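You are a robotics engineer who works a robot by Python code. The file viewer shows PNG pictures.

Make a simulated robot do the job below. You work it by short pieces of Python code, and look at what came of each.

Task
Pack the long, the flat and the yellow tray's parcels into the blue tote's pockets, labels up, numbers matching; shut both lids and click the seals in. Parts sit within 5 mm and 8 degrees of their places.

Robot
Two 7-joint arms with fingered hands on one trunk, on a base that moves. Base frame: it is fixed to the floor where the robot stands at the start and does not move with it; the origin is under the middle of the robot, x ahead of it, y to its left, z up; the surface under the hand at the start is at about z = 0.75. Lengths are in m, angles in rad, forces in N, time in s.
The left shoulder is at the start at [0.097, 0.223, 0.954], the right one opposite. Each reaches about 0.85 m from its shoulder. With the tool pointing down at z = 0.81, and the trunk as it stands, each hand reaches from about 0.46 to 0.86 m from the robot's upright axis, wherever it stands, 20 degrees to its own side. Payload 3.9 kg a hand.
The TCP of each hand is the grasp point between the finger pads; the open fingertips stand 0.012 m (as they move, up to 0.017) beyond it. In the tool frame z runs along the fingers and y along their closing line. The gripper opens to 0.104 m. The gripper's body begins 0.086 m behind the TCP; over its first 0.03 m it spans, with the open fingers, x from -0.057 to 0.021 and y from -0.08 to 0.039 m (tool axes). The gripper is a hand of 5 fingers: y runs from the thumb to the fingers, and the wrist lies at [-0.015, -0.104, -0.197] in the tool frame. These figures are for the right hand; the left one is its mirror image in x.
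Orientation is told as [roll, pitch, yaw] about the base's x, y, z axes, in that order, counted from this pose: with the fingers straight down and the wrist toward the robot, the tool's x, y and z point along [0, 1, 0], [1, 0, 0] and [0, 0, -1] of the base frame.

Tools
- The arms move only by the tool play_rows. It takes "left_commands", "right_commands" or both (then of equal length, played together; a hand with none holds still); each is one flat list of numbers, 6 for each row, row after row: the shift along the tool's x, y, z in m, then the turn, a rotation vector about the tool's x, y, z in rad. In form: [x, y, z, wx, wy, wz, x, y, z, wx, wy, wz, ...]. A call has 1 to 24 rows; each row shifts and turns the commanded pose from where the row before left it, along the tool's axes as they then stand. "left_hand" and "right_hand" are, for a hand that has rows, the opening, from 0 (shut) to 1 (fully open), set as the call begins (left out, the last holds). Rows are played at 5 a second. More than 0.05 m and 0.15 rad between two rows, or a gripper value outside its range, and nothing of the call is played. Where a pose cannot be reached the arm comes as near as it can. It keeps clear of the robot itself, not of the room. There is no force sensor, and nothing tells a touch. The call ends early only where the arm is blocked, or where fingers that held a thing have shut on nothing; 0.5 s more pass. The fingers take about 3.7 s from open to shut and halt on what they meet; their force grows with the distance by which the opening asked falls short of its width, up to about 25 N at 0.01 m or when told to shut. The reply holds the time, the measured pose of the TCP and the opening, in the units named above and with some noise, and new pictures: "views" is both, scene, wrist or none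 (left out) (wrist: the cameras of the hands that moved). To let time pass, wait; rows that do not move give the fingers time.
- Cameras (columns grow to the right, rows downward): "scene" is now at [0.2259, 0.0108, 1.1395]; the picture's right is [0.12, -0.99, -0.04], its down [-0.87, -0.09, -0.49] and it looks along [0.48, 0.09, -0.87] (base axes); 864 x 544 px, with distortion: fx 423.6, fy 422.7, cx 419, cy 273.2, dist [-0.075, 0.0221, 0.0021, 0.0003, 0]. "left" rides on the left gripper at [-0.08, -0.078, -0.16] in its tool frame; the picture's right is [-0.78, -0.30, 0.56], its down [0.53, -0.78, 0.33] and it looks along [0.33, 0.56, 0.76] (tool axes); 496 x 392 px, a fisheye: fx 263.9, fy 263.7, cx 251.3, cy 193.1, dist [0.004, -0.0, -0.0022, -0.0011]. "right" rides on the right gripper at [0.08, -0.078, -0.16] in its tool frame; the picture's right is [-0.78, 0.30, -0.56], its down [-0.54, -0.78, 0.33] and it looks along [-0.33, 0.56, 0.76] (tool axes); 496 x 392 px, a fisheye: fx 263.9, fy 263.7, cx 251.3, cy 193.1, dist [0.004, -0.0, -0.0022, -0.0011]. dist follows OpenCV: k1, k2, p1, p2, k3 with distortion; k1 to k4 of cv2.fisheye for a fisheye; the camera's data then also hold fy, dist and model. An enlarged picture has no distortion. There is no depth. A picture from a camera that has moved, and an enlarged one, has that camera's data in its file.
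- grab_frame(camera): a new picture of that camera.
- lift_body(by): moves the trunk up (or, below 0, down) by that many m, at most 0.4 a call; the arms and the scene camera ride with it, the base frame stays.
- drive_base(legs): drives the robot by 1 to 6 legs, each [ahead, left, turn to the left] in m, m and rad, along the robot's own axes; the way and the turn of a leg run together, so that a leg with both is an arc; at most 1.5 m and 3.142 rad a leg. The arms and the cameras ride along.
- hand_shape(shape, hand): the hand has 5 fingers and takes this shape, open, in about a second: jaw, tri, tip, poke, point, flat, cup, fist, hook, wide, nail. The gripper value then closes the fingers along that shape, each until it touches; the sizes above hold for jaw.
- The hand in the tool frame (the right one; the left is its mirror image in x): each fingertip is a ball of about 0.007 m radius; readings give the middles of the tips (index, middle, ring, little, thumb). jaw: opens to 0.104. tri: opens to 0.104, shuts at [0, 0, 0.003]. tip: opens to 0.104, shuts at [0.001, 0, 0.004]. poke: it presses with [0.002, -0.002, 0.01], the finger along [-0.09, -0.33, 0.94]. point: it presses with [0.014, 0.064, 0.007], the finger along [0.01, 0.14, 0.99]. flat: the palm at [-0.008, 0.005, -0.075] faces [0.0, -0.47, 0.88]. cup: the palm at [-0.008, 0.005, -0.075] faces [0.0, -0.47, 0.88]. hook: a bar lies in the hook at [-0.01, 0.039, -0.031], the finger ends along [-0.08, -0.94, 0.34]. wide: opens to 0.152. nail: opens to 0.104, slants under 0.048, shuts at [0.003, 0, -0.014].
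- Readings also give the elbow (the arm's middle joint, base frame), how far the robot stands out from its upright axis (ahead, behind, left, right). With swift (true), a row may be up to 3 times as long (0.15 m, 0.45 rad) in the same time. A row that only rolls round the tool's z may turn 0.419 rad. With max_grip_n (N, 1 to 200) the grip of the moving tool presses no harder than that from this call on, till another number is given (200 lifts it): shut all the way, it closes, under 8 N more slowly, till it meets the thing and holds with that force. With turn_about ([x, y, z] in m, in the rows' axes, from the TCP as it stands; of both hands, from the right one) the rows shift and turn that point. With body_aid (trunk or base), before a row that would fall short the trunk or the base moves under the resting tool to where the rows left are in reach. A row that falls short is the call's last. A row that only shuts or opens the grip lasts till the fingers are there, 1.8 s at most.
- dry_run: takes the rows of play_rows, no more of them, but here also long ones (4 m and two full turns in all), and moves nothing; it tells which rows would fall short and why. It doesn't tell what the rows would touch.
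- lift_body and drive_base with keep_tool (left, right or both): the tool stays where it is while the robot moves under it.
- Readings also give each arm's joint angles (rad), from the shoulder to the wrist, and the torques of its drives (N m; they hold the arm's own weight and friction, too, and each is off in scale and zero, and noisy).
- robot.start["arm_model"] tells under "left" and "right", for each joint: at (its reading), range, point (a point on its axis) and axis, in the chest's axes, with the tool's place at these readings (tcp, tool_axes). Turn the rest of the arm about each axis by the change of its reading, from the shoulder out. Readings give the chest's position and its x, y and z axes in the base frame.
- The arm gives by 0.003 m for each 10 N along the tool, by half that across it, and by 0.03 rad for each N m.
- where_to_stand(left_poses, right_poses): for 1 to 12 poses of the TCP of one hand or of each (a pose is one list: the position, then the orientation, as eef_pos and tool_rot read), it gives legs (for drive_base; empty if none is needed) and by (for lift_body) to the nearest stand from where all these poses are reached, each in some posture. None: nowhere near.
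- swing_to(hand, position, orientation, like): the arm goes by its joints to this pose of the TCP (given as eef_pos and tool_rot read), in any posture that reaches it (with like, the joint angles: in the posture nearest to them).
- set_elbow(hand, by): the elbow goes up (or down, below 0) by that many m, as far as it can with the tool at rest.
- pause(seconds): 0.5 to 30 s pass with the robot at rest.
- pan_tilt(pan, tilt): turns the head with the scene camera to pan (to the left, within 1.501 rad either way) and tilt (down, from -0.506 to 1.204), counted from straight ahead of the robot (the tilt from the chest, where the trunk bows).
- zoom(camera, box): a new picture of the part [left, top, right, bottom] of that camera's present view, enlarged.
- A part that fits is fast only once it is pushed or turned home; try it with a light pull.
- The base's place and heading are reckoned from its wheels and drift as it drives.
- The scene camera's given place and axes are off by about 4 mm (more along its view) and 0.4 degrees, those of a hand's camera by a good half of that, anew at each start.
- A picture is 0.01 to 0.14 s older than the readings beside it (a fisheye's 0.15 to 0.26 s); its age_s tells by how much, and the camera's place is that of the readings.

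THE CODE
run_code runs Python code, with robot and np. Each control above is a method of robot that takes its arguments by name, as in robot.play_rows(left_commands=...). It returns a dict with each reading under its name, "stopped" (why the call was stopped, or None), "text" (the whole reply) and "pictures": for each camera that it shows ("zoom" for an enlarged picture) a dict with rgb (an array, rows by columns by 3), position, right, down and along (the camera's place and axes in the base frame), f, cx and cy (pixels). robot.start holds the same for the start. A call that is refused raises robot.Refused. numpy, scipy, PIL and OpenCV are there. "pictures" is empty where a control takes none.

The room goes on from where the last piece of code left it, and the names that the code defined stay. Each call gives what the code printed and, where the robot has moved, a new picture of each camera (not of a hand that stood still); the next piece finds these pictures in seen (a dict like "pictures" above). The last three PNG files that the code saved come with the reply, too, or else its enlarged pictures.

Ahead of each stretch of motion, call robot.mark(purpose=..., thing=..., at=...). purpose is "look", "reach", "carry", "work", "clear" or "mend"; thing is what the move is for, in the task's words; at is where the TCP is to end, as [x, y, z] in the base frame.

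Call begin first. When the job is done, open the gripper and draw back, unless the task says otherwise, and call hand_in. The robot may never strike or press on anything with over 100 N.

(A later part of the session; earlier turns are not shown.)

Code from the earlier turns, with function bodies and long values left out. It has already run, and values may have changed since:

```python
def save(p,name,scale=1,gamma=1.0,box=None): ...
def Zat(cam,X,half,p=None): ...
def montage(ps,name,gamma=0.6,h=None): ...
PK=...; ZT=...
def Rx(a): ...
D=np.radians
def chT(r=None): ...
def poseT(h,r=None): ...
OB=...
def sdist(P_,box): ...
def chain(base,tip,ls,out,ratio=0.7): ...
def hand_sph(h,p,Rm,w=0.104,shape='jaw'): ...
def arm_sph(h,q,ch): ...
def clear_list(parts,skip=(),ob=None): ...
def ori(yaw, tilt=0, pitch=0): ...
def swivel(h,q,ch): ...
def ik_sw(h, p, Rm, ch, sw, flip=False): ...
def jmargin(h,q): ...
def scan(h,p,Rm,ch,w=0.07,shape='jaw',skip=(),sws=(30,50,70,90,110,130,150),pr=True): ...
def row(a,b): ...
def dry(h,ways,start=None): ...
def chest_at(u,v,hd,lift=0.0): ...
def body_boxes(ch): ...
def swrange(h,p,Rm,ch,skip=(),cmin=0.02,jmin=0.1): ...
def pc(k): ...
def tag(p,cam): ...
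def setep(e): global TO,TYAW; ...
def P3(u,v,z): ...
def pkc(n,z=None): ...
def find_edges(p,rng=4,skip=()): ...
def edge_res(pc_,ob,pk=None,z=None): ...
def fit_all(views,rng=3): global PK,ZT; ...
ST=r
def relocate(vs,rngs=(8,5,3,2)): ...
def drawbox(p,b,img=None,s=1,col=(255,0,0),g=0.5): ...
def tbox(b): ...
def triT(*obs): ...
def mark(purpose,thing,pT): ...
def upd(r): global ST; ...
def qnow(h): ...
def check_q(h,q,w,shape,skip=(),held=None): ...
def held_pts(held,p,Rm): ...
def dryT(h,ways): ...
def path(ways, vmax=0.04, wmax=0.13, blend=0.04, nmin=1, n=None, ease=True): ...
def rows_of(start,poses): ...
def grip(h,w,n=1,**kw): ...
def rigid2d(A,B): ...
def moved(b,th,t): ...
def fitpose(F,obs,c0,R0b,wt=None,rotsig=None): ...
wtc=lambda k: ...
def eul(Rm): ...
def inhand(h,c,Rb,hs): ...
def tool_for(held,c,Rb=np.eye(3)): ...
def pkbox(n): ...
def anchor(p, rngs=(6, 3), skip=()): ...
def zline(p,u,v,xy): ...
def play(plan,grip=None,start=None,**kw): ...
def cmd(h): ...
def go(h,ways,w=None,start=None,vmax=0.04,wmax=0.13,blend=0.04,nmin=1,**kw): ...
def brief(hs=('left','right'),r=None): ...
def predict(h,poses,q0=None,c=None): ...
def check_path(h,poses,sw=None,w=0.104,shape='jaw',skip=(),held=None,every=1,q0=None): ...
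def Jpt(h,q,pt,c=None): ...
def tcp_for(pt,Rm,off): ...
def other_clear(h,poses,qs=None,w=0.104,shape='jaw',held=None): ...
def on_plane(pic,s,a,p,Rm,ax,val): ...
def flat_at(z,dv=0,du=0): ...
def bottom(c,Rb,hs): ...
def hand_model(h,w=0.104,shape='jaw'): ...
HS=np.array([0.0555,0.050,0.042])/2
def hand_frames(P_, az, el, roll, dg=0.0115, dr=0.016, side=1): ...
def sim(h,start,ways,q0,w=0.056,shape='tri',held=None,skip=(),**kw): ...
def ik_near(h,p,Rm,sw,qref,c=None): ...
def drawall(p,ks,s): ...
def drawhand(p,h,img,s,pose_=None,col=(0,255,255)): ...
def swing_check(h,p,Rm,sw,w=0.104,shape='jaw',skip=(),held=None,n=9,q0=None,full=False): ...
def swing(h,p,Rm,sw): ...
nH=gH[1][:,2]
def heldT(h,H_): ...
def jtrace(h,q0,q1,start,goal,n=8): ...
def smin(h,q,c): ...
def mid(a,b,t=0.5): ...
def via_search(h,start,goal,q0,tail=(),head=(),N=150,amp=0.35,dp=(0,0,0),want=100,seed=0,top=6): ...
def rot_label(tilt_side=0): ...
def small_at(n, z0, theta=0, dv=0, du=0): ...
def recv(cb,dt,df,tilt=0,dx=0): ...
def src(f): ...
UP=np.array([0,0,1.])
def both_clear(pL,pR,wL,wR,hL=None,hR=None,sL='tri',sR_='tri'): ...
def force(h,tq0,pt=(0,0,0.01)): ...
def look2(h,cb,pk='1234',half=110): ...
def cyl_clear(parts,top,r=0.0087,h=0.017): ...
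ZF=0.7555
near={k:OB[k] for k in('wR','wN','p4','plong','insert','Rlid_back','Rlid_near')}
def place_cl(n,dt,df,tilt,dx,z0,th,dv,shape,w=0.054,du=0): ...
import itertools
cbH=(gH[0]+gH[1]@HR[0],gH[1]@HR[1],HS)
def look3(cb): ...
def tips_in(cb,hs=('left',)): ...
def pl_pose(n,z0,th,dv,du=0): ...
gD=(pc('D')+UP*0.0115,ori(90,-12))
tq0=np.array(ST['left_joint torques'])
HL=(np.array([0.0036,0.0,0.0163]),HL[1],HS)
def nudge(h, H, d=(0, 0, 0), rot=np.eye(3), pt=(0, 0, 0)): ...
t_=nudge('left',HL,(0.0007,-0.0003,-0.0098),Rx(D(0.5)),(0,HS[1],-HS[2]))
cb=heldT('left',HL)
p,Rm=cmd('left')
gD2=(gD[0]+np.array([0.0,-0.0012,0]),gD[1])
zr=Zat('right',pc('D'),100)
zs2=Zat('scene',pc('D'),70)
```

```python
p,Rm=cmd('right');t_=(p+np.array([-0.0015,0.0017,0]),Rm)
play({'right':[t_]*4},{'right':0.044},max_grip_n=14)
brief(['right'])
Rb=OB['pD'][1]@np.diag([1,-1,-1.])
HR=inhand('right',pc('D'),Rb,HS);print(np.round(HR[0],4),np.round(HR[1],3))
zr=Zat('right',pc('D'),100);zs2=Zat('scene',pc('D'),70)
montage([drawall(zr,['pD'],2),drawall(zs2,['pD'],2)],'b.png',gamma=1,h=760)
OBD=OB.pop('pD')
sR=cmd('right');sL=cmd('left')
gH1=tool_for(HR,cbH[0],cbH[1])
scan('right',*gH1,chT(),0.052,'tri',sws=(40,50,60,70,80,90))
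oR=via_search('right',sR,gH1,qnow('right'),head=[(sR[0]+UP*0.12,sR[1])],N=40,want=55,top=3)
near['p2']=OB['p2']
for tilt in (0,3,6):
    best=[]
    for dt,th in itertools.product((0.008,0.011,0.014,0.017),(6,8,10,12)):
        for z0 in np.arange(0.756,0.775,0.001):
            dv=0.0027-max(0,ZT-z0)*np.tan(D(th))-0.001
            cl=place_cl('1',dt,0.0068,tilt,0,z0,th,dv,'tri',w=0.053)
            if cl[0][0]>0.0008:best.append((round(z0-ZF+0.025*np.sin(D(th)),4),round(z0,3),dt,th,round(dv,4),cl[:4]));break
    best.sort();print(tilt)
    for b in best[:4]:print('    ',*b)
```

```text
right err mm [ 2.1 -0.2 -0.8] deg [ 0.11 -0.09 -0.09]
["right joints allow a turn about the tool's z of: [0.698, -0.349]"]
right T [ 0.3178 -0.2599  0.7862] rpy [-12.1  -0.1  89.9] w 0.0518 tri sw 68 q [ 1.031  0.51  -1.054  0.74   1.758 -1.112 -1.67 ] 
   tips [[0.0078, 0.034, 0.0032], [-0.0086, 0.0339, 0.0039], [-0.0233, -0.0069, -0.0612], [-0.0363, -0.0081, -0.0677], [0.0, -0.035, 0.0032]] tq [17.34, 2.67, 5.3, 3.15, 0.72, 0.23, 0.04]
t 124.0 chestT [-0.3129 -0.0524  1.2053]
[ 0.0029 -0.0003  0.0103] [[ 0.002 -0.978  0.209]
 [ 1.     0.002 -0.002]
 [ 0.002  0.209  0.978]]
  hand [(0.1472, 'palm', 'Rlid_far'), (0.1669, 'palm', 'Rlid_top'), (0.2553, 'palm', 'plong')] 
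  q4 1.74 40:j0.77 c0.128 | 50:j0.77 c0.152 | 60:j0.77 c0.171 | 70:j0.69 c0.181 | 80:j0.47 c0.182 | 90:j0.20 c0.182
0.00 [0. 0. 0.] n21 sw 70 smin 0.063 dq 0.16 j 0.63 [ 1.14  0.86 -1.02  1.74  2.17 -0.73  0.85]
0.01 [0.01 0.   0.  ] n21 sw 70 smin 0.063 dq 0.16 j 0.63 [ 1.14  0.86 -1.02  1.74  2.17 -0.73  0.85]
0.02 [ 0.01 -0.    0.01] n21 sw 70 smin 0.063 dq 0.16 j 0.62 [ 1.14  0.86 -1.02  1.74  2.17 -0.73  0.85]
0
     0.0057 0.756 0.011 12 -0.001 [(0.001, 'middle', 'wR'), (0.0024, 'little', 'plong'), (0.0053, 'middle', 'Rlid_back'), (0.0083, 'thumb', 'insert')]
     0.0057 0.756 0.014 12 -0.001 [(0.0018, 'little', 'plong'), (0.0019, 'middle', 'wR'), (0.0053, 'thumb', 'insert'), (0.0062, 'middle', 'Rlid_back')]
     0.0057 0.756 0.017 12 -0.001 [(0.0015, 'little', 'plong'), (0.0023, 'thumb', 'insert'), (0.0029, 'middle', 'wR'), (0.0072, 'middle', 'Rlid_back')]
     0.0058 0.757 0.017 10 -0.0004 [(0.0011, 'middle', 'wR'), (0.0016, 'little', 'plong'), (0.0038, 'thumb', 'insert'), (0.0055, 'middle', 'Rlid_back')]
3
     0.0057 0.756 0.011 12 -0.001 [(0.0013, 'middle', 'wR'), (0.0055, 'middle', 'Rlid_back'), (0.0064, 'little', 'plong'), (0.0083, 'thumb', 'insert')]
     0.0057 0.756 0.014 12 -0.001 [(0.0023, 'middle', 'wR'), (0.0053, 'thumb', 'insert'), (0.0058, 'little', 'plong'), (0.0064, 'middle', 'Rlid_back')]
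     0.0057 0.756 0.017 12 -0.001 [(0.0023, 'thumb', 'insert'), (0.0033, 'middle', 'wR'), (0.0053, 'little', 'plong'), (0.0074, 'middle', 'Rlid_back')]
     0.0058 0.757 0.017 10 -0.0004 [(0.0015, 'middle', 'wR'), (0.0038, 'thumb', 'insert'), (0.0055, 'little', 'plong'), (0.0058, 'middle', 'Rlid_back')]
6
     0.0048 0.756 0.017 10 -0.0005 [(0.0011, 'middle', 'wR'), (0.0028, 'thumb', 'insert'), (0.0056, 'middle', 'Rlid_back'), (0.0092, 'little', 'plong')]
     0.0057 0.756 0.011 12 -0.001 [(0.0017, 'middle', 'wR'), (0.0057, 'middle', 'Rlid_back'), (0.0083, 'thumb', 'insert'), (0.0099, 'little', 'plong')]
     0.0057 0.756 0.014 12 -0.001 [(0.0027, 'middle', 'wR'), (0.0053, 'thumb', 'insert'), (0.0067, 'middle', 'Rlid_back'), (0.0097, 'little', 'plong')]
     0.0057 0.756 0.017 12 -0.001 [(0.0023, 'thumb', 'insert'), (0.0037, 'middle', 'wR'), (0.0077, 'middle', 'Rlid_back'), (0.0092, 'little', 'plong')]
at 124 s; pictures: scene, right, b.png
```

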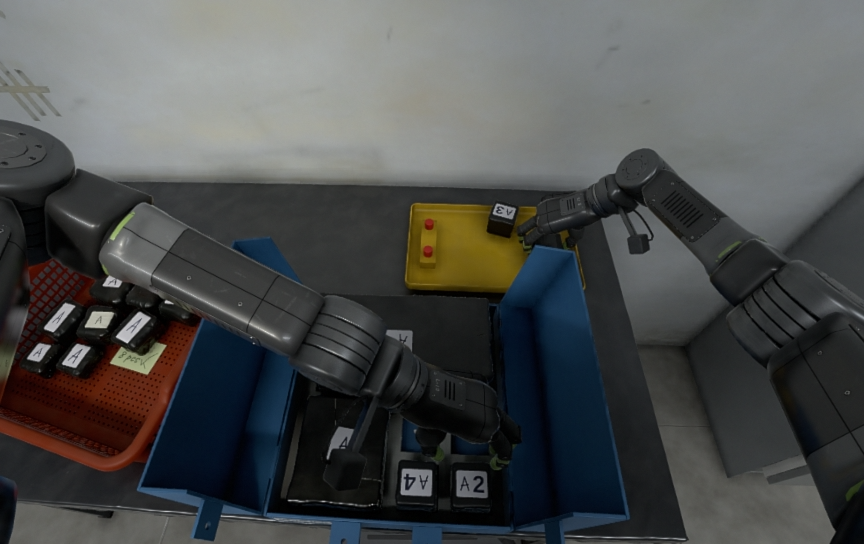

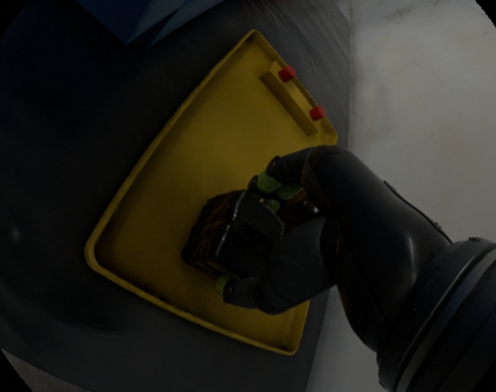

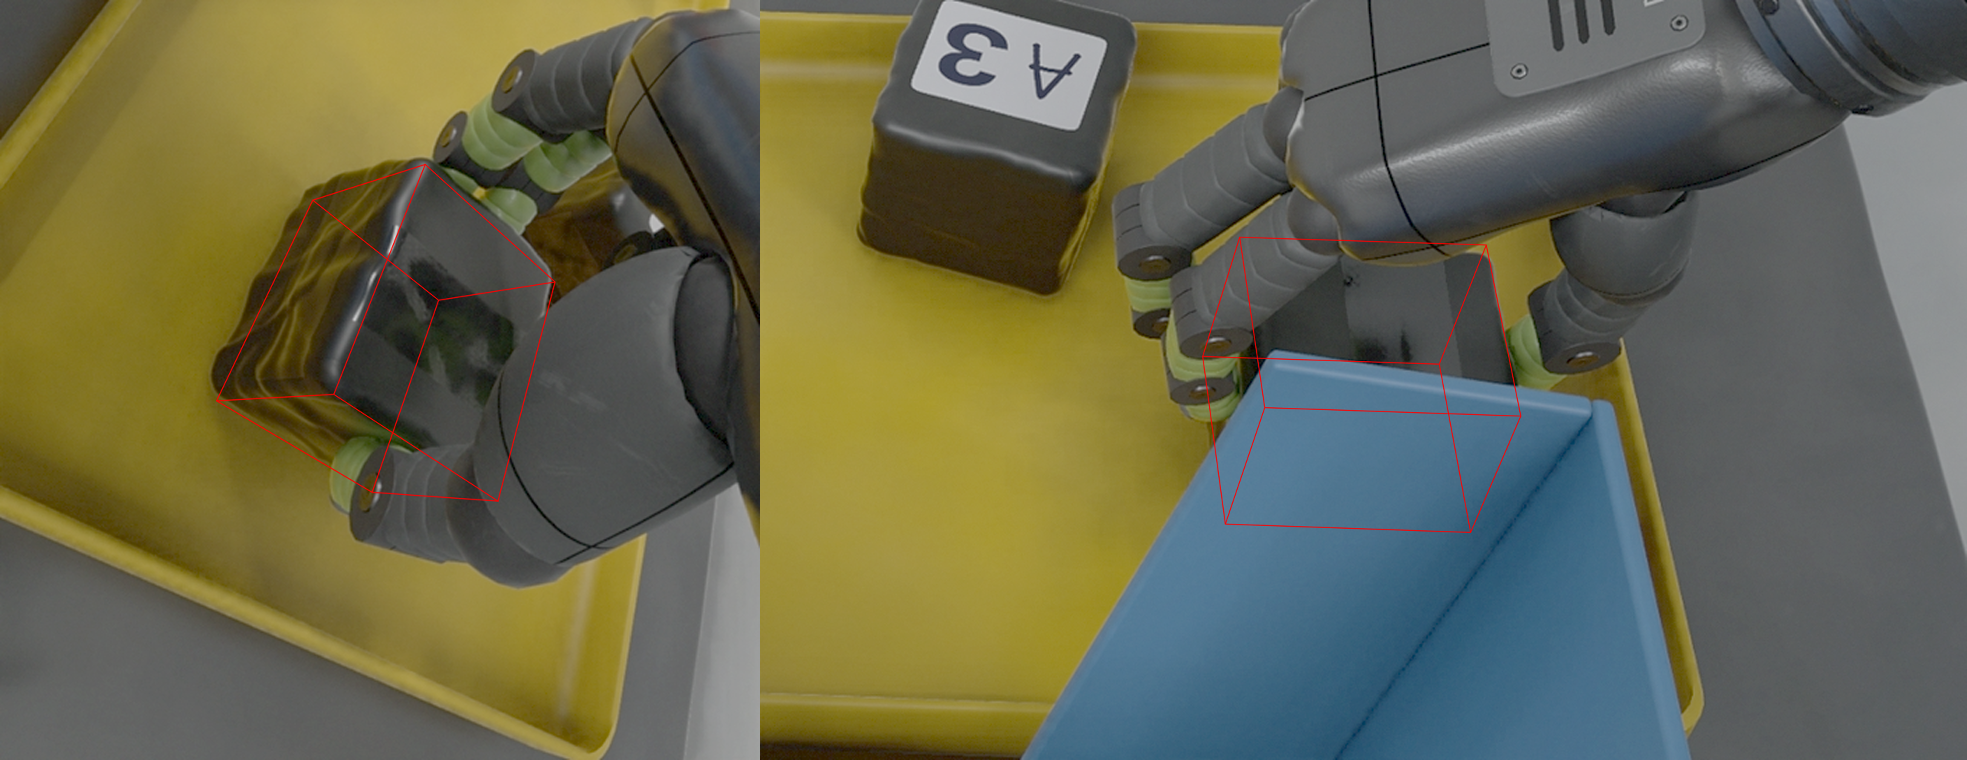

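```python
HR=(HR[0]+[0.0007,0.0002,0],HR[1],HS)
p_,R_=recv((*small_at('1',0.759,11,-0.0002),HS),0.012,0.007,3)
scan('left',p_,R_,chT(),0.053,'tri',sws=(80,90,100,110,120));print(clear_list(hand_sph('left',p_+UP*0.08,R_,0.05,'tri'),ob=body_boxes(chT()))[0])
r_=recv(cbH,0.012,0.007,tilt=3);rW=(r_[0]+nH*0.045,r_[1])
plR=path([sR,(sR[0]+UP*0.12,sR[1]),gH1],blend=0.06)
oL=via_search('left',sL,(rW[0]+nH*0.04,rW[1]),qnow('left'),tail=[rW],N=100,want=104,top=3)
plL=path([sL,oL[0][4],(rW[0]+nH*0.04,rW[1]),rW],blend=0.06,n=len(plR)+1)
print(len(plL),len(plR),both_clear(plL,plR,0.07,0.052,None,HR))
check_path('right',plR,None,0.052,'tri',every=3,held=HR);q1=check_path('left',plL+[r_],None,0.07,'tri',every=2)
print(dryT('left',plL).split('\n')[0],dryT('right',plR).split('\n')[0])
sim('left',r_,[(p_+UP*0.13,R_),(p_,R_)],q1,0.047)
```

```text
hand [(0.0026, 'middle', 'wR'), (0.0058, 'middle', 'Rlid_back'), (0.0066, 'little', 'plong')] 
  q4 2.00 80:j0.51 c-0.013 | 90:j0.51 c0.006 | 100:j0.46 c0.027 | 110:j0.30 c0.047 | 120:j0.16 c0.055
(0.062, 'cam', 'chest')
0.15 [ 0.    0.08 -0.13] n15 sw 106 smin 0.038 dq 0.21 j 0.13 [ 1.53  0.8  -2.02  1.99  1.58  1.08  0.02]
0.18 [ 0.08  0.06 -0.15] n15 sw 107 smin 0.038 dq 0.23 j 0.10 [ 1.55  0.79 -2.06  1.99  1.59  1.11  0.02]
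0.20 [-0.08  0.06 -0.17] n15 sw 107 smin 0.041 dq 0.23 j 0.10 [ 1.54  0.79 -2.04  1.99  1.59  1.1   0.02]
22 21 [0.221, 0.231, 0.241, 0.248, 0.254, 0.259, 0.264, 0.248, 0.229, 0.209, 0.19, 0.172, 0.154, 0.138, 0.122, 0.108, 0.096, 0.086, 0.076, 0.059, 0.037, 0.029]
0 [ 0.316 -0.26   0.802] sw 69 j0.74 (0.0257, 'thumb', 'trayR') (0.1062, 'fore', 'Rlid_far') (0.0163, 'held', 'trayfloor') body 0.260
3 [ 0.31  -0.252  0.911] sw 68 j0.75 (0.1138, 'middle', 'p3') (0.161, 'fore', 'Rlid_far') (0.0895, 'held', 'p3') body 0.284
6 [ 0.286 -0.22   0.96 ] sw 66 j0.65 (0.1067, 'thumb', 'Rlid_far') (0.1676, 'fore', 'wall') (0.0818, 'held', 'Rlid_far') body 0.285
9 [ 0.263 -0.188  1.003] sw 64 j0.64 (0.0825, 'thumb', 'Rlid_far') (0.1735, 'fore', 'wall') (0.0583, 'held', 'Rlid_far') body 0.286
12 [ 0.239 -0.156  1.046] sw 64 j0.72 (0.085, 'thumb', 'Rlid_far') (0.1756, 'upper', 'Rlid_near') (0.0678, 'held', 'Rlid_far') body 0.290
15 [ 0.215 -0.124  1.089] sw 65 j0.68 (0.1253, 'thumb', 'Rlid_far') (0.1779, 'upper', 'Rlid_near') (0.1133, 'held', 'Rlid_far') body 0.294
18 [ 0.192 -0.092  1.132] sw 68 j0.67 (0.1464, 'palm', 'Rlid_far') (0.1798, 'fore', 'Rlid_far') (0.1649, 'held', 'Rlid_far') body 0.293
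20 [ 0.183 -0.08   1.148] sw 70 j0.69 (0.1472, 'palm', 'Rlid_far') (0.1812, 'fore', 'Rlid_top') (0.186, 'held', 'Rlid_far') body 0.286
0 [-0.086 -0.091  0.888] sw 106 j0.28 (0.0675, 'index', 'Rlid_near') (0.1191, 'fore', 'Llid_top')  body 0.046
2 [-0.061 -0.079  0.917] sw 111 j0.27 (0.0852, 'thumb', 'plong') (0.1144, 'fore', 'Llid_top')  body 0.065
4 [-0.036 -0.066  0.947] sw 119 j0.23 (0.0822, 'thumb', 'plong') (0.1058, 'fore', 'Llid_top')  body 0.084
6 [-0.011 -0.054  0.978] sw 122 j0.16 (0.0918, 'thumb', 'plong') (0.089, 'fore', 'Llid_top')  body 0.102
8 [ 0.015 -0.041  1.007] sw 122 j0.15 (0.085, 'neck', 'Llid_top') (0.0747, 'fore', 'Llid_top')  body 0.119
10 [ 0.038 -0.029  1.035] sw 119 j0.19 (0.075, 'neck', 'Llid_top') (0.0647, 'fore', 'Llid_top')  body 0.131
12 [ 0.06  -0.019  1.061] sw 116 j0.25 (0.0679, 'neck', 'Llid_top') (0.0576, 'fore', 'Llid_top')  body 0.138
14 [ 0.081 -0.008  1.087] sw 113 j0.32 (0.0628, 'neck', 'Llid_top') (0.0524, 'fore', 'Llid_top')  body 0.143
16 [0.103 0.002 1.112] sw 111 j0.39 (0.0596, 'neck', 'Llid_top') (0.0493, 'fore', 'Llid_top')  body 0.150
18 [0.125 0.011 1.137] sw 108 j0.45 (0.0597, 'neck', 'Llid_top') (0.0493, 'fore', 'Llid_top')  body 0.158
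20 [ 0.152 -0.009  1.153] sw 105 j0.51 (0.074, 'neck', 'Llid_top') (0.0618, 'fore', 'Llid_top')  body 0.175
22 [ 0.173 -0.057  1.151] sw 103 j0.60 (0.0907, 'neck', 'Llid_far') (0.078, 'fore', 'Llid_top')  body 0.193
every row is in reach every row is in reach
   left n16 sw 103->133 jmin 0.00 dq 0.19 arm 0.055 body 0.062 err 0.000 (0.0031, 'middle', 'wR') [ 1.62  0.17 -2.56  2.    2.21  0.44 -0.88]
at 124 s; pictures: scene
```

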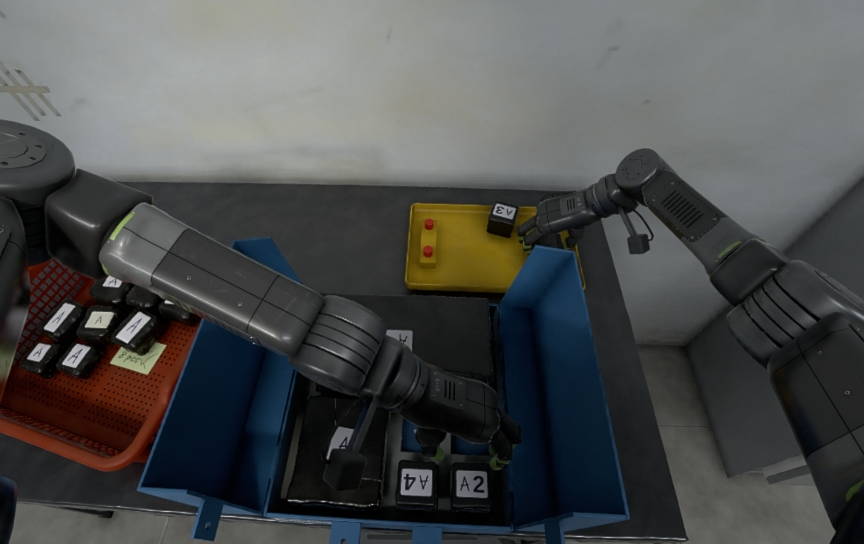

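```python
mark('carry','the small parcel, to turn its label up',gH1[0])
play({'left':plL,'right':plR},{'left':0.066})
brief(['left','right'])
cb=heldT('right',HR);zl,zs,zr=look3(cb)
z4=Zat('scene',pkc('4')+[0.03,-0.03,0],100);img=drawall(z4,['p4','p2','pflat'],2)
for n in '1234':img=drawbox(z4,pkbox(n),img,s=2,col=(0,255,0))
save(img,'b.png',0.7)
```

```text
left err mm [-1.3 -0.3 -2.1] deg [ 0.23  0.03 -0.09]
right err mm [ 1.5 -0.9 -1.1] deg [-0.19  0.07  0.21]
["left joints allow a turn about the tool's z of: [3.491, -1.222]", "right joints allow a turn about the tool's z of: [2.094, -2.269]"]
left T [ 0.1551 -0.0155  1.1526] rpy [-88.6 -75.2  25. ] w 0.0661 tri sw 96 q [ 1.349  0.845 -1.796  2.004  1.501  0.941  0.014] 
   tips [[-0.0089, 0.0401, 0.0037], [0.0076, 0.0398, 0.0034], [0.0254, -0.0073, -0.0551], [0.036, -0.0087, -0.063], [-0.0001, -0.0417, 0.0038]] tq [11.0, 1.04, 8.45, 1.44, -0.02, 1.06, -0.02]
right T [ 0.1844 -0.0807  1.147 ] rpy [83.  15.1 23.4] w 0.0513 tri sw 72 q [ 1.176  0.881 -1.061  1.745  2.215 -0.721  0.824] 
   tips [[0.0085, 0.0339, 0.0044], [-0.0086, 0.0339, 0.0039], [-0.0254, -0.0036, -0.066], [-0.0362, -0.0058, -0.0711], [0.0, -0.035, 0.0032]] tq [13.71, 1.87, 7.91, 1.4, 0.62, 0.72, -0.11]
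t 129.1 chestT [-0.3131 -0.0511  1.2047]
at 129 s; pictures: scene, right, left, a.png, b.png
```

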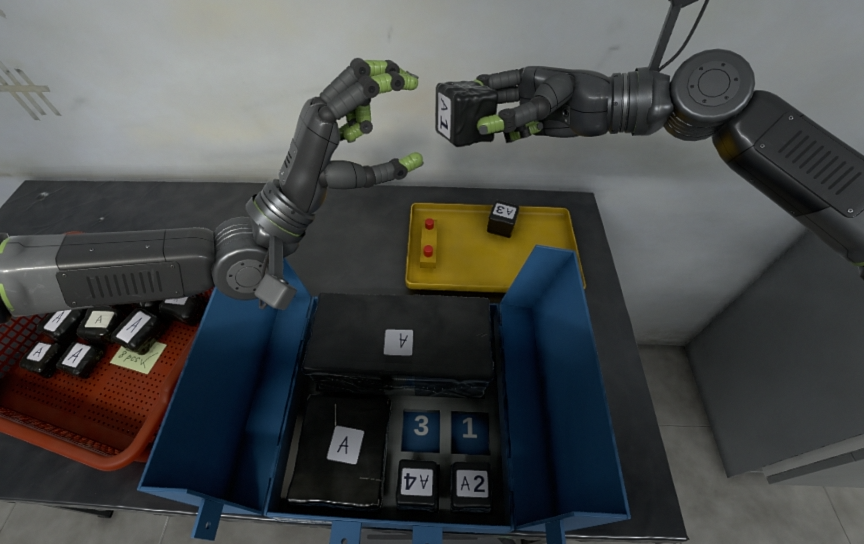

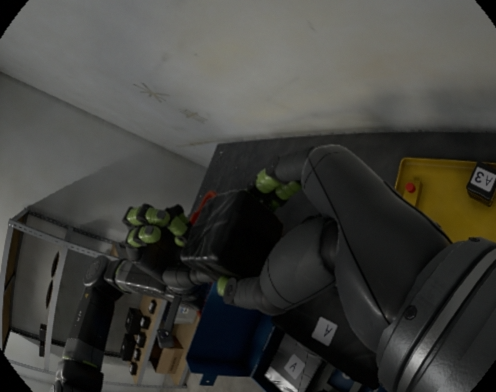

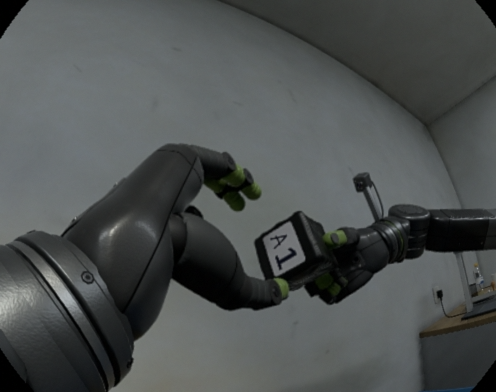

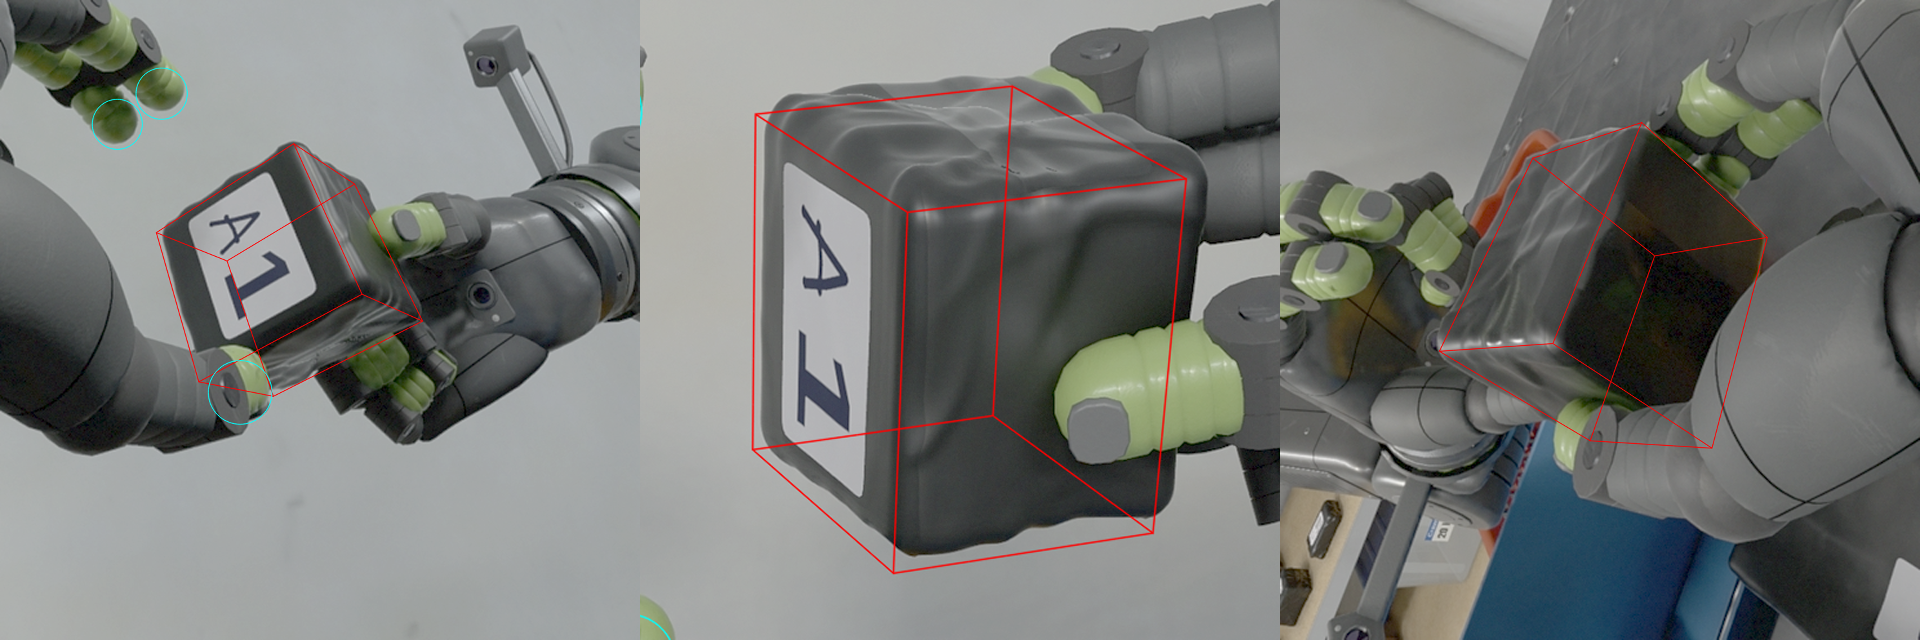

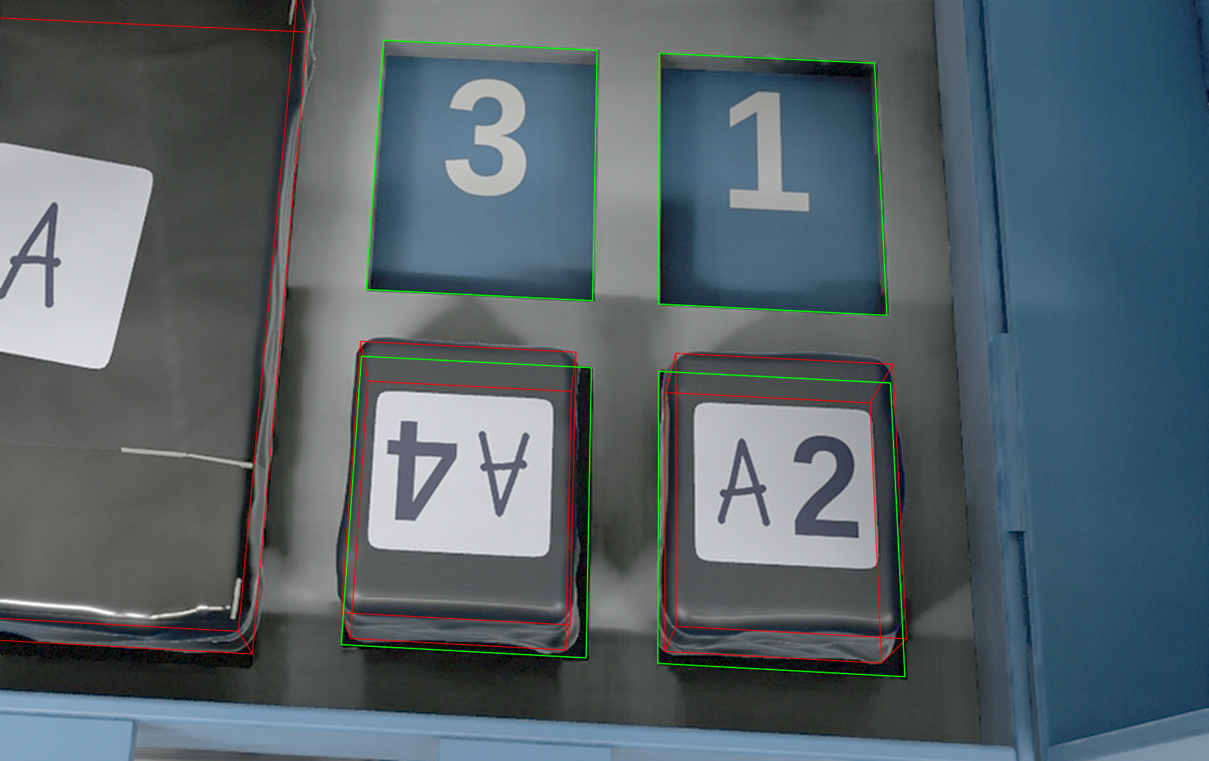

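```python
cb=heldT('right',HR);nb=cb[1][:,2];cb=(cb[0]-nb*0.0008+UP*0.0008,cb[1],HS)
rT=recv(cb,0.012,0.007,tilt=3)
off=np.array([0,0.001,-0.0005])
mark('reach','parcel 1',rT[0])
go('left',[(rT[0]+off+nb*0.025,rT[1]),(rT[0]+off,rT[1])],w=0.062,vmax=0.02,blend=0.01)
brief(['left'])
tips_in(cb);print(np.round((poseT('left')[0]-rT[0])@cb[1],4))
zl,zs,zr=look3(cb)
```

```text
left err mm [-2.7 -0.5 -2.1] deg [ 0.42  0.02 -0.41]
["left joints allow a turn about the tool's z of: [3.665, -1.222]"]
left T [ 0.1725 -0.0576  1.1483] rpy [-88.5 -75.2  24.8] w 0.0616 tri sw 94 q [ 1.335  0.703 -1.775  1.92   1.564  0.935 -0.056] 
   tips [[-0.0092, 0.0377, 0.004], [0.0079, 0.0366, 0.004], [0.0254, -0.0073, -0.0551], [0.037, -0.0077, -0.0622], [-0.0006, -0.0385, 0.0027]] tq [12.81, 1.38, 8.88, 1.98, -0.01, 0.96, -0.1]
t 130.3 chestT [-0.3127 -0.0515  1.2043]
left [[-0.0108, -0.0344, 0.0149], [0.0063, -0.0332, 0.0156], [-0.0021, 0.0416, 0.0094]]
[-0.0015  0.0033  0.0013]
at 130 s; pictures: scene, left, a.png
```

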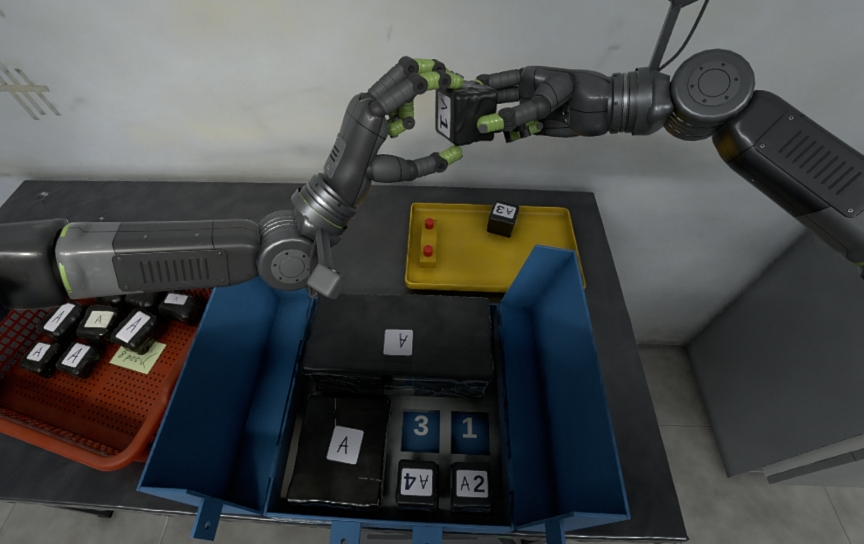

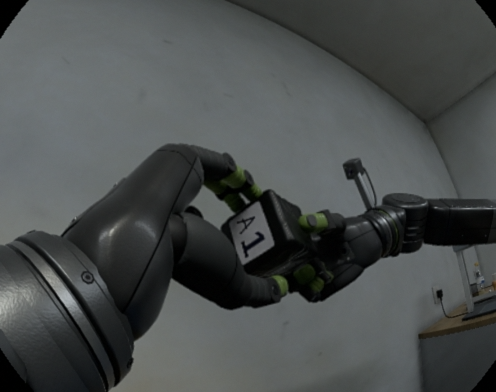

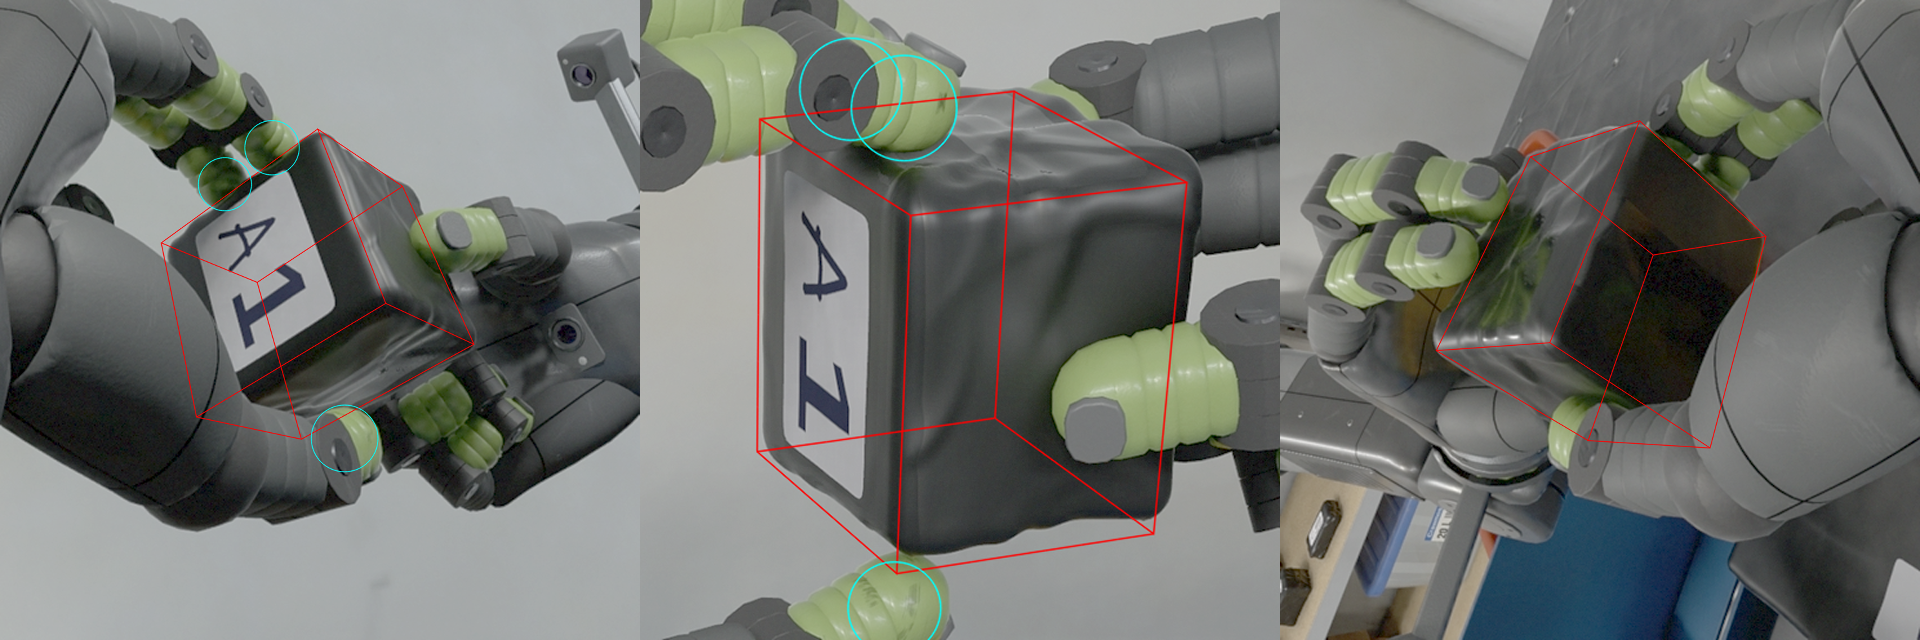

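```python
p,Rm=cmd('left');t_=(p+cb[1]@np.array([0.001,-0.0028,-0.0012]),Rm)
play({'left':[t_]*4},{'left':0.038},max_grip_n=14)
brief(['left','right'])
tips_in(cb)
zl,zs,zr=look3(cb)
```

```text
left err mm [-2.5  1.1 -1.6] deg [ 0.43  0.03 -0.47]
["left joints allow a turn about the tool's z of: [3.665, -1.222]"]
left T [ 0.1748 -0.0567  1.1512] rpy [-88.5 -75.2  24.6] w 0.0473 tri sw 94 q [ 1.34   0.7   -1.77   1.913  1.569  0.929 -0.052] 
   tips [[-0.0083, 0.0307, 0.0039], [0.008, 0.0312, 0.0044], [0.0253, -0.0072, -0.0623], [0.0357, -0.0075, -0.0668], [0.0, -0.0308, 0.0027]] tq [12.55, 1.41, 8.44, 1.49, 0.04, 0.86, -0.07]
right T [ 0.1846 -0.0823  1.1466] rpy [82.7 15.  23.4] w 0.0511 tri sw 72 q [ 1.176  0.883 -1.061  1.747  2.215 -0.721  0.826] 
   tips [[0.0085, 0.0339, 0.0044], [-0.0087, 0.0342, 0.0044], [-0.0254, -0.0036, -0.066], [-0.0362, -0.0058, -0.0711], [0.0014, -0.0339, 0.0029]] tq [14.34, 2.25, 8.15, 2.34, 0.72, 0.79, -0.06]
t 131.7 chestT [-0.3129 -0.0514  1.2044]
left [[-0.0083, -0.0308, 0.0146], [0.008, -0.0313, 0.0149], [0.0001, 0.0306, 0.0104]]
at 132 s; pictures: scene, left, a.png
```

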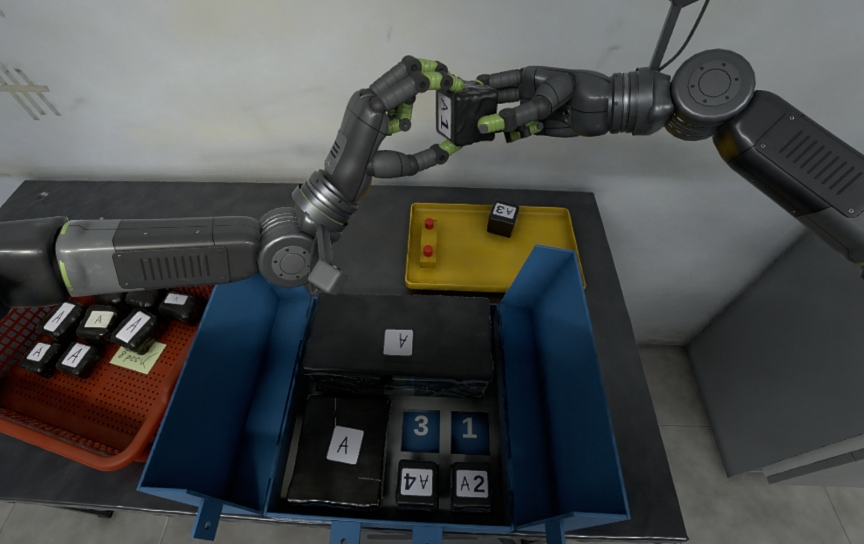

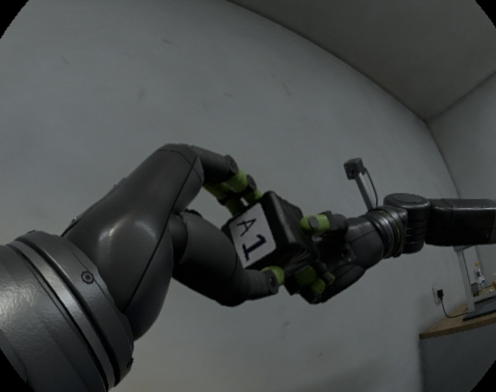

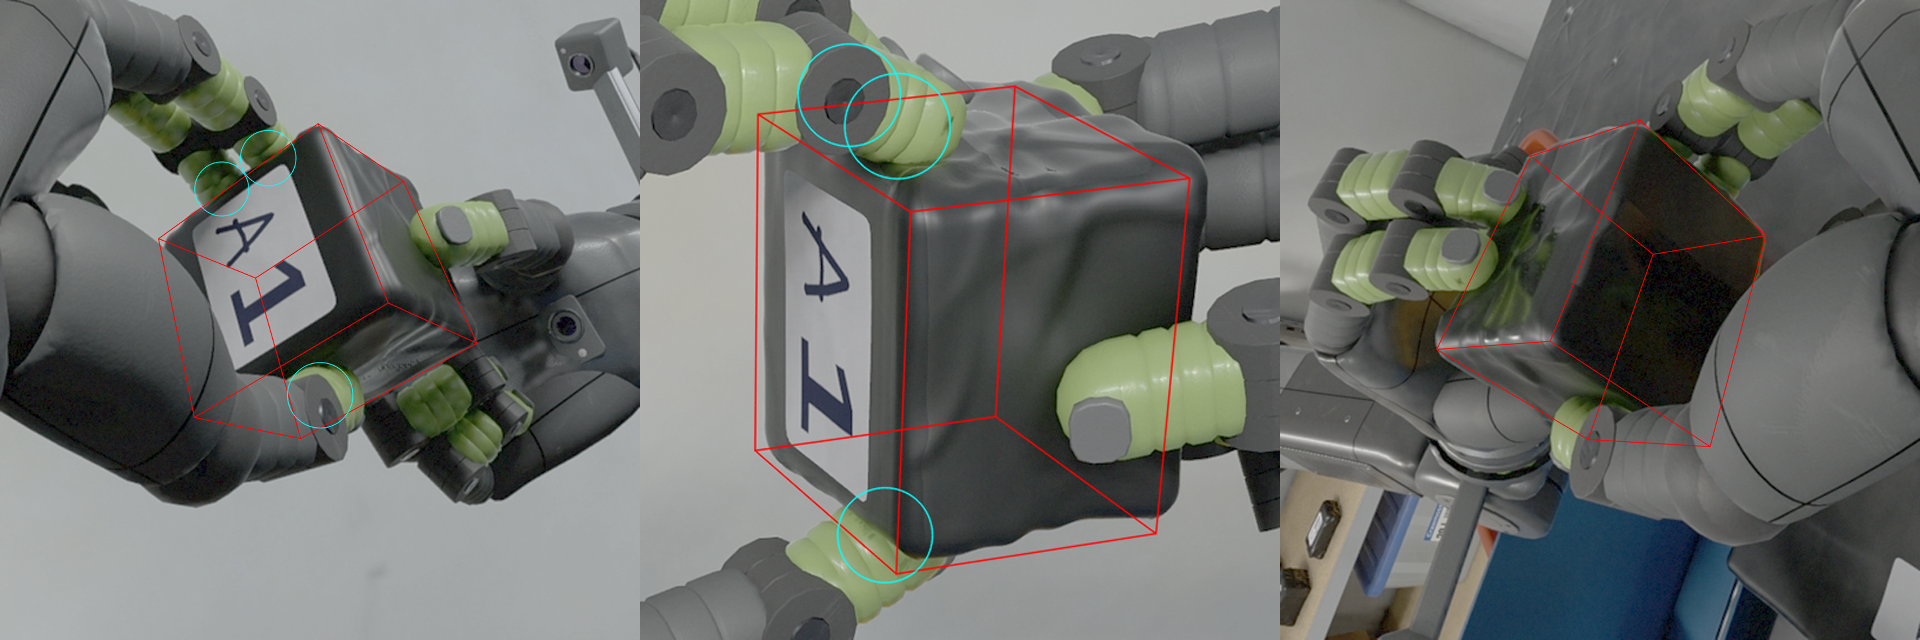

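```python
mark('clear','parcel 1',cmd('right')[0]-nH*0.07)
grip('right',0.066)
brief(['left','right'])
HL=inhand('left',cb[0],cb[1],HS);print(np.round(HL[0],4),np.round(HL[1],3))
cb=heldT('left',HL);zl,zs,zr=look3(cb)
def grabR(cb,dt,df,tilt=0,dx=0):
    gam=np.degrees(np.arctan2(dt-df+0.0015,0.063));Rm=cb[1]@ori(90,tilt,gam)
    return cb[0]+cb[1]@np.array([dx,0,HS[2]-(dt+df)/2])-Rm[:,2]*0.003,Rm
ob3={**OB,'p1':(pkc('1',ZF+HS[2])+[0,-0.001,0],np.eye(3),HS)};ob3.pop('p3')
for tilt in (-15,-20,-25):
    g=grabR(OB['p3'],0.0075,0.009,tilt);print('tilt',tilt);scan('right',*g,chT(),0.064,'tri',skip=('p3',),sws=(60,70,80,90,100))
    for dt,df in ((0.007,0.008),(0.007,0.011)):
        p_,R_=grabR((pkc('3',ZF+HS[2]+0.001),np.eye(3),HS),dt,df,tilt)
        print('  ',dt,df,clear_list(hand_sph('right',p_,R_,0.053,'tri'),ob=ob3)[:4],'body',clear_list(hand_sph('right',p_+UP*0.08,R_,0.053,'tri'),ob=body_boxes(chT()))[0])
    scan('right',p_,R_,chT(),0.053,'tri',sws=(80,90,100,110,120))
```

```text
left T [ 0.1751 -0.057   1.1509] rpy [-88.5 -75.2  24.6] w 0.0467 tri sw 94 q [ 1.339  0.7   -1.77   1.913  1.569  0.93  -0.052] 
   tips [[-0.0083, 0.0307, 0.0039], [0.008, 0.0312, 0.0044], [0.0246, -0.0033, -0.0662], [0.0372, -0.006, -0.0712], [0.0, -0.0308, 0.0027]] tq [12.75, 0.78, 9.01, 2.02, -0.09, 1.16, -0.03]
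right T [ 0.1843 -0.0819  1.1468] rpy [83.  15.  23.4] w 0.066 tri sw 72 q [ 1.176  0.883 -1.061  1.749  2.215 -0.721  0.826] 
   tips [[0.0089, 0.0398, 0.0036], [-0.0092, 0.0402, 0.0044], [-0.025, -0.007, -0.0582], [-0.0366, -0.0081, -0.063], [-0.0005, -0.0407, 0.003]] tq [13.6, 2.14, 7.97, 1.13, 0.54, 0.74, -0.09]
t 133.0 chestT [-0.3128 -0.0514  1.2044]
[-0.0008 -0.0011  0.0155] [[ 0.999  0.002  0.046]
 [-0.002 -0.996  0.094]
 [ 0.046 -0.094 -0.995]]
tilt -15
  hand [(0.0082, 'middle', 'trayF'), (0.0242, 'index', 'trayfloor'), (0.0282, 'index', 'table')] 
  q4 0.33 60:j0.30 c0.036 | 70:j0.30 c0.041 | 80:j0.30 c0.045 | 90:j0.30 c0.048 | 100:j0.30 c0.051
   0.007 0.008 [(0.0009, 'thumb', 'p1'), (0.0024, 'middle', 'pflat'), (0.0132, 'index', 'insert'), (0.0199, 'little', 'plong')] body (0.0222, 'cam', 'chest')
   0.007 0.011 [(-0.0009, 'middle', 'pflat'), (0.0015, 'thumb', 'p1'), (0.0101, 'index', 'insert'), (0.0198, 'little', 'plong')] body (0.0224, 'cam', 'chest')
  hand [(-0.0009, 'middle', 'pflat'), (0.0101, 'index', 'insert'), (0.0198, 'little', 'plong')] 
  q4 2.21 80:j0.31 c-0.004 | 90:j0.31 c0.009 | 100:j0.31 c0.020 | 110:j0.26 c0.033 | 120:j0.13 c0.042
tilt -20
  hand [(0.009, 'middle', 'trayF'), (0.0235, 'index', 'trayfloor'), (0.0275, 'index', 'table')] 
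  q4 0.59 60:j0.56 c0.030 | 70:j0.56 c0.037 | 80:j0.56 c0.042 | 90:j0.56 c0.047 | 100:j0.56 c0.051
   0.007 0.008 [(0.0007, 'thumb', 'p1'), (0.0019, 'index', 'pflat'), (0.0125, 'index', 'insert'), (0.0248, 'little', 'plong')] body (0.0102, 'cam', 'chest')
   0.007 0.011 [(-0.0009, 'index', 'pflat'), (0.0014, 'thumb', 'p1'), (0.0094, 'index', 'insert'), (0.0248, 'little', 'plong')] body (0.0105, 'cam', 'chest')
  hand [(-0.0009, 'index', 'pflat'), (0.0094, 'index', 'insert'), (0.0248, 'little', 'plong')] 
  q4 2.23 80:j0.28 c-0.008 | 90:j0.28 c0.005 | 100:j0.28 c0.018 | 110:j0.22 c0.030 | 120:j0.11 c0.035
tilt -25
  hand [(0.0098, 'middle', 'trayF'), (0.0228, 'index', 'trayfloor'), (0.0268, 'index', 'table')] 
  q4 0.74 60:j0.71 c0.023 | 70:j0.71 c0.029 | 80:j0.71 c0.035 | 90:j0.71 c0.040 | 100:j0.71 c0.044
   0.007 0.008 [(0.0004, 'thumb', 'p1'), (0.001, 'index', 'pflat'), (0.0118, 'index', 'insert'), (0.0253, 'neck', 'Rlid_near')] body (0.0014, 'cam', 'chest')
   0.007 0.011 [(-0.0016, 'index', 'pflat'), (0.0012, 'thumb', 'p1'), (0.0087, 'index', 'insert'), (0.0267, 'index', 'table')] body (0.0008, 'cam', 'chest')
  hand [(-0.0016, 'index', 'pflat'), (0.0087, 'index', 'insert'), (0.0267, 'index', 'table')] 
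  q4 2.25 80:j0.26 c-0.012 | 90:j0.26 c0.001 | 100:j0.26 c0.014 | 110:j0.19 c0.021 | 120:j0.08 c0.021
at 133 s; pictures: scene, right, a.png
```

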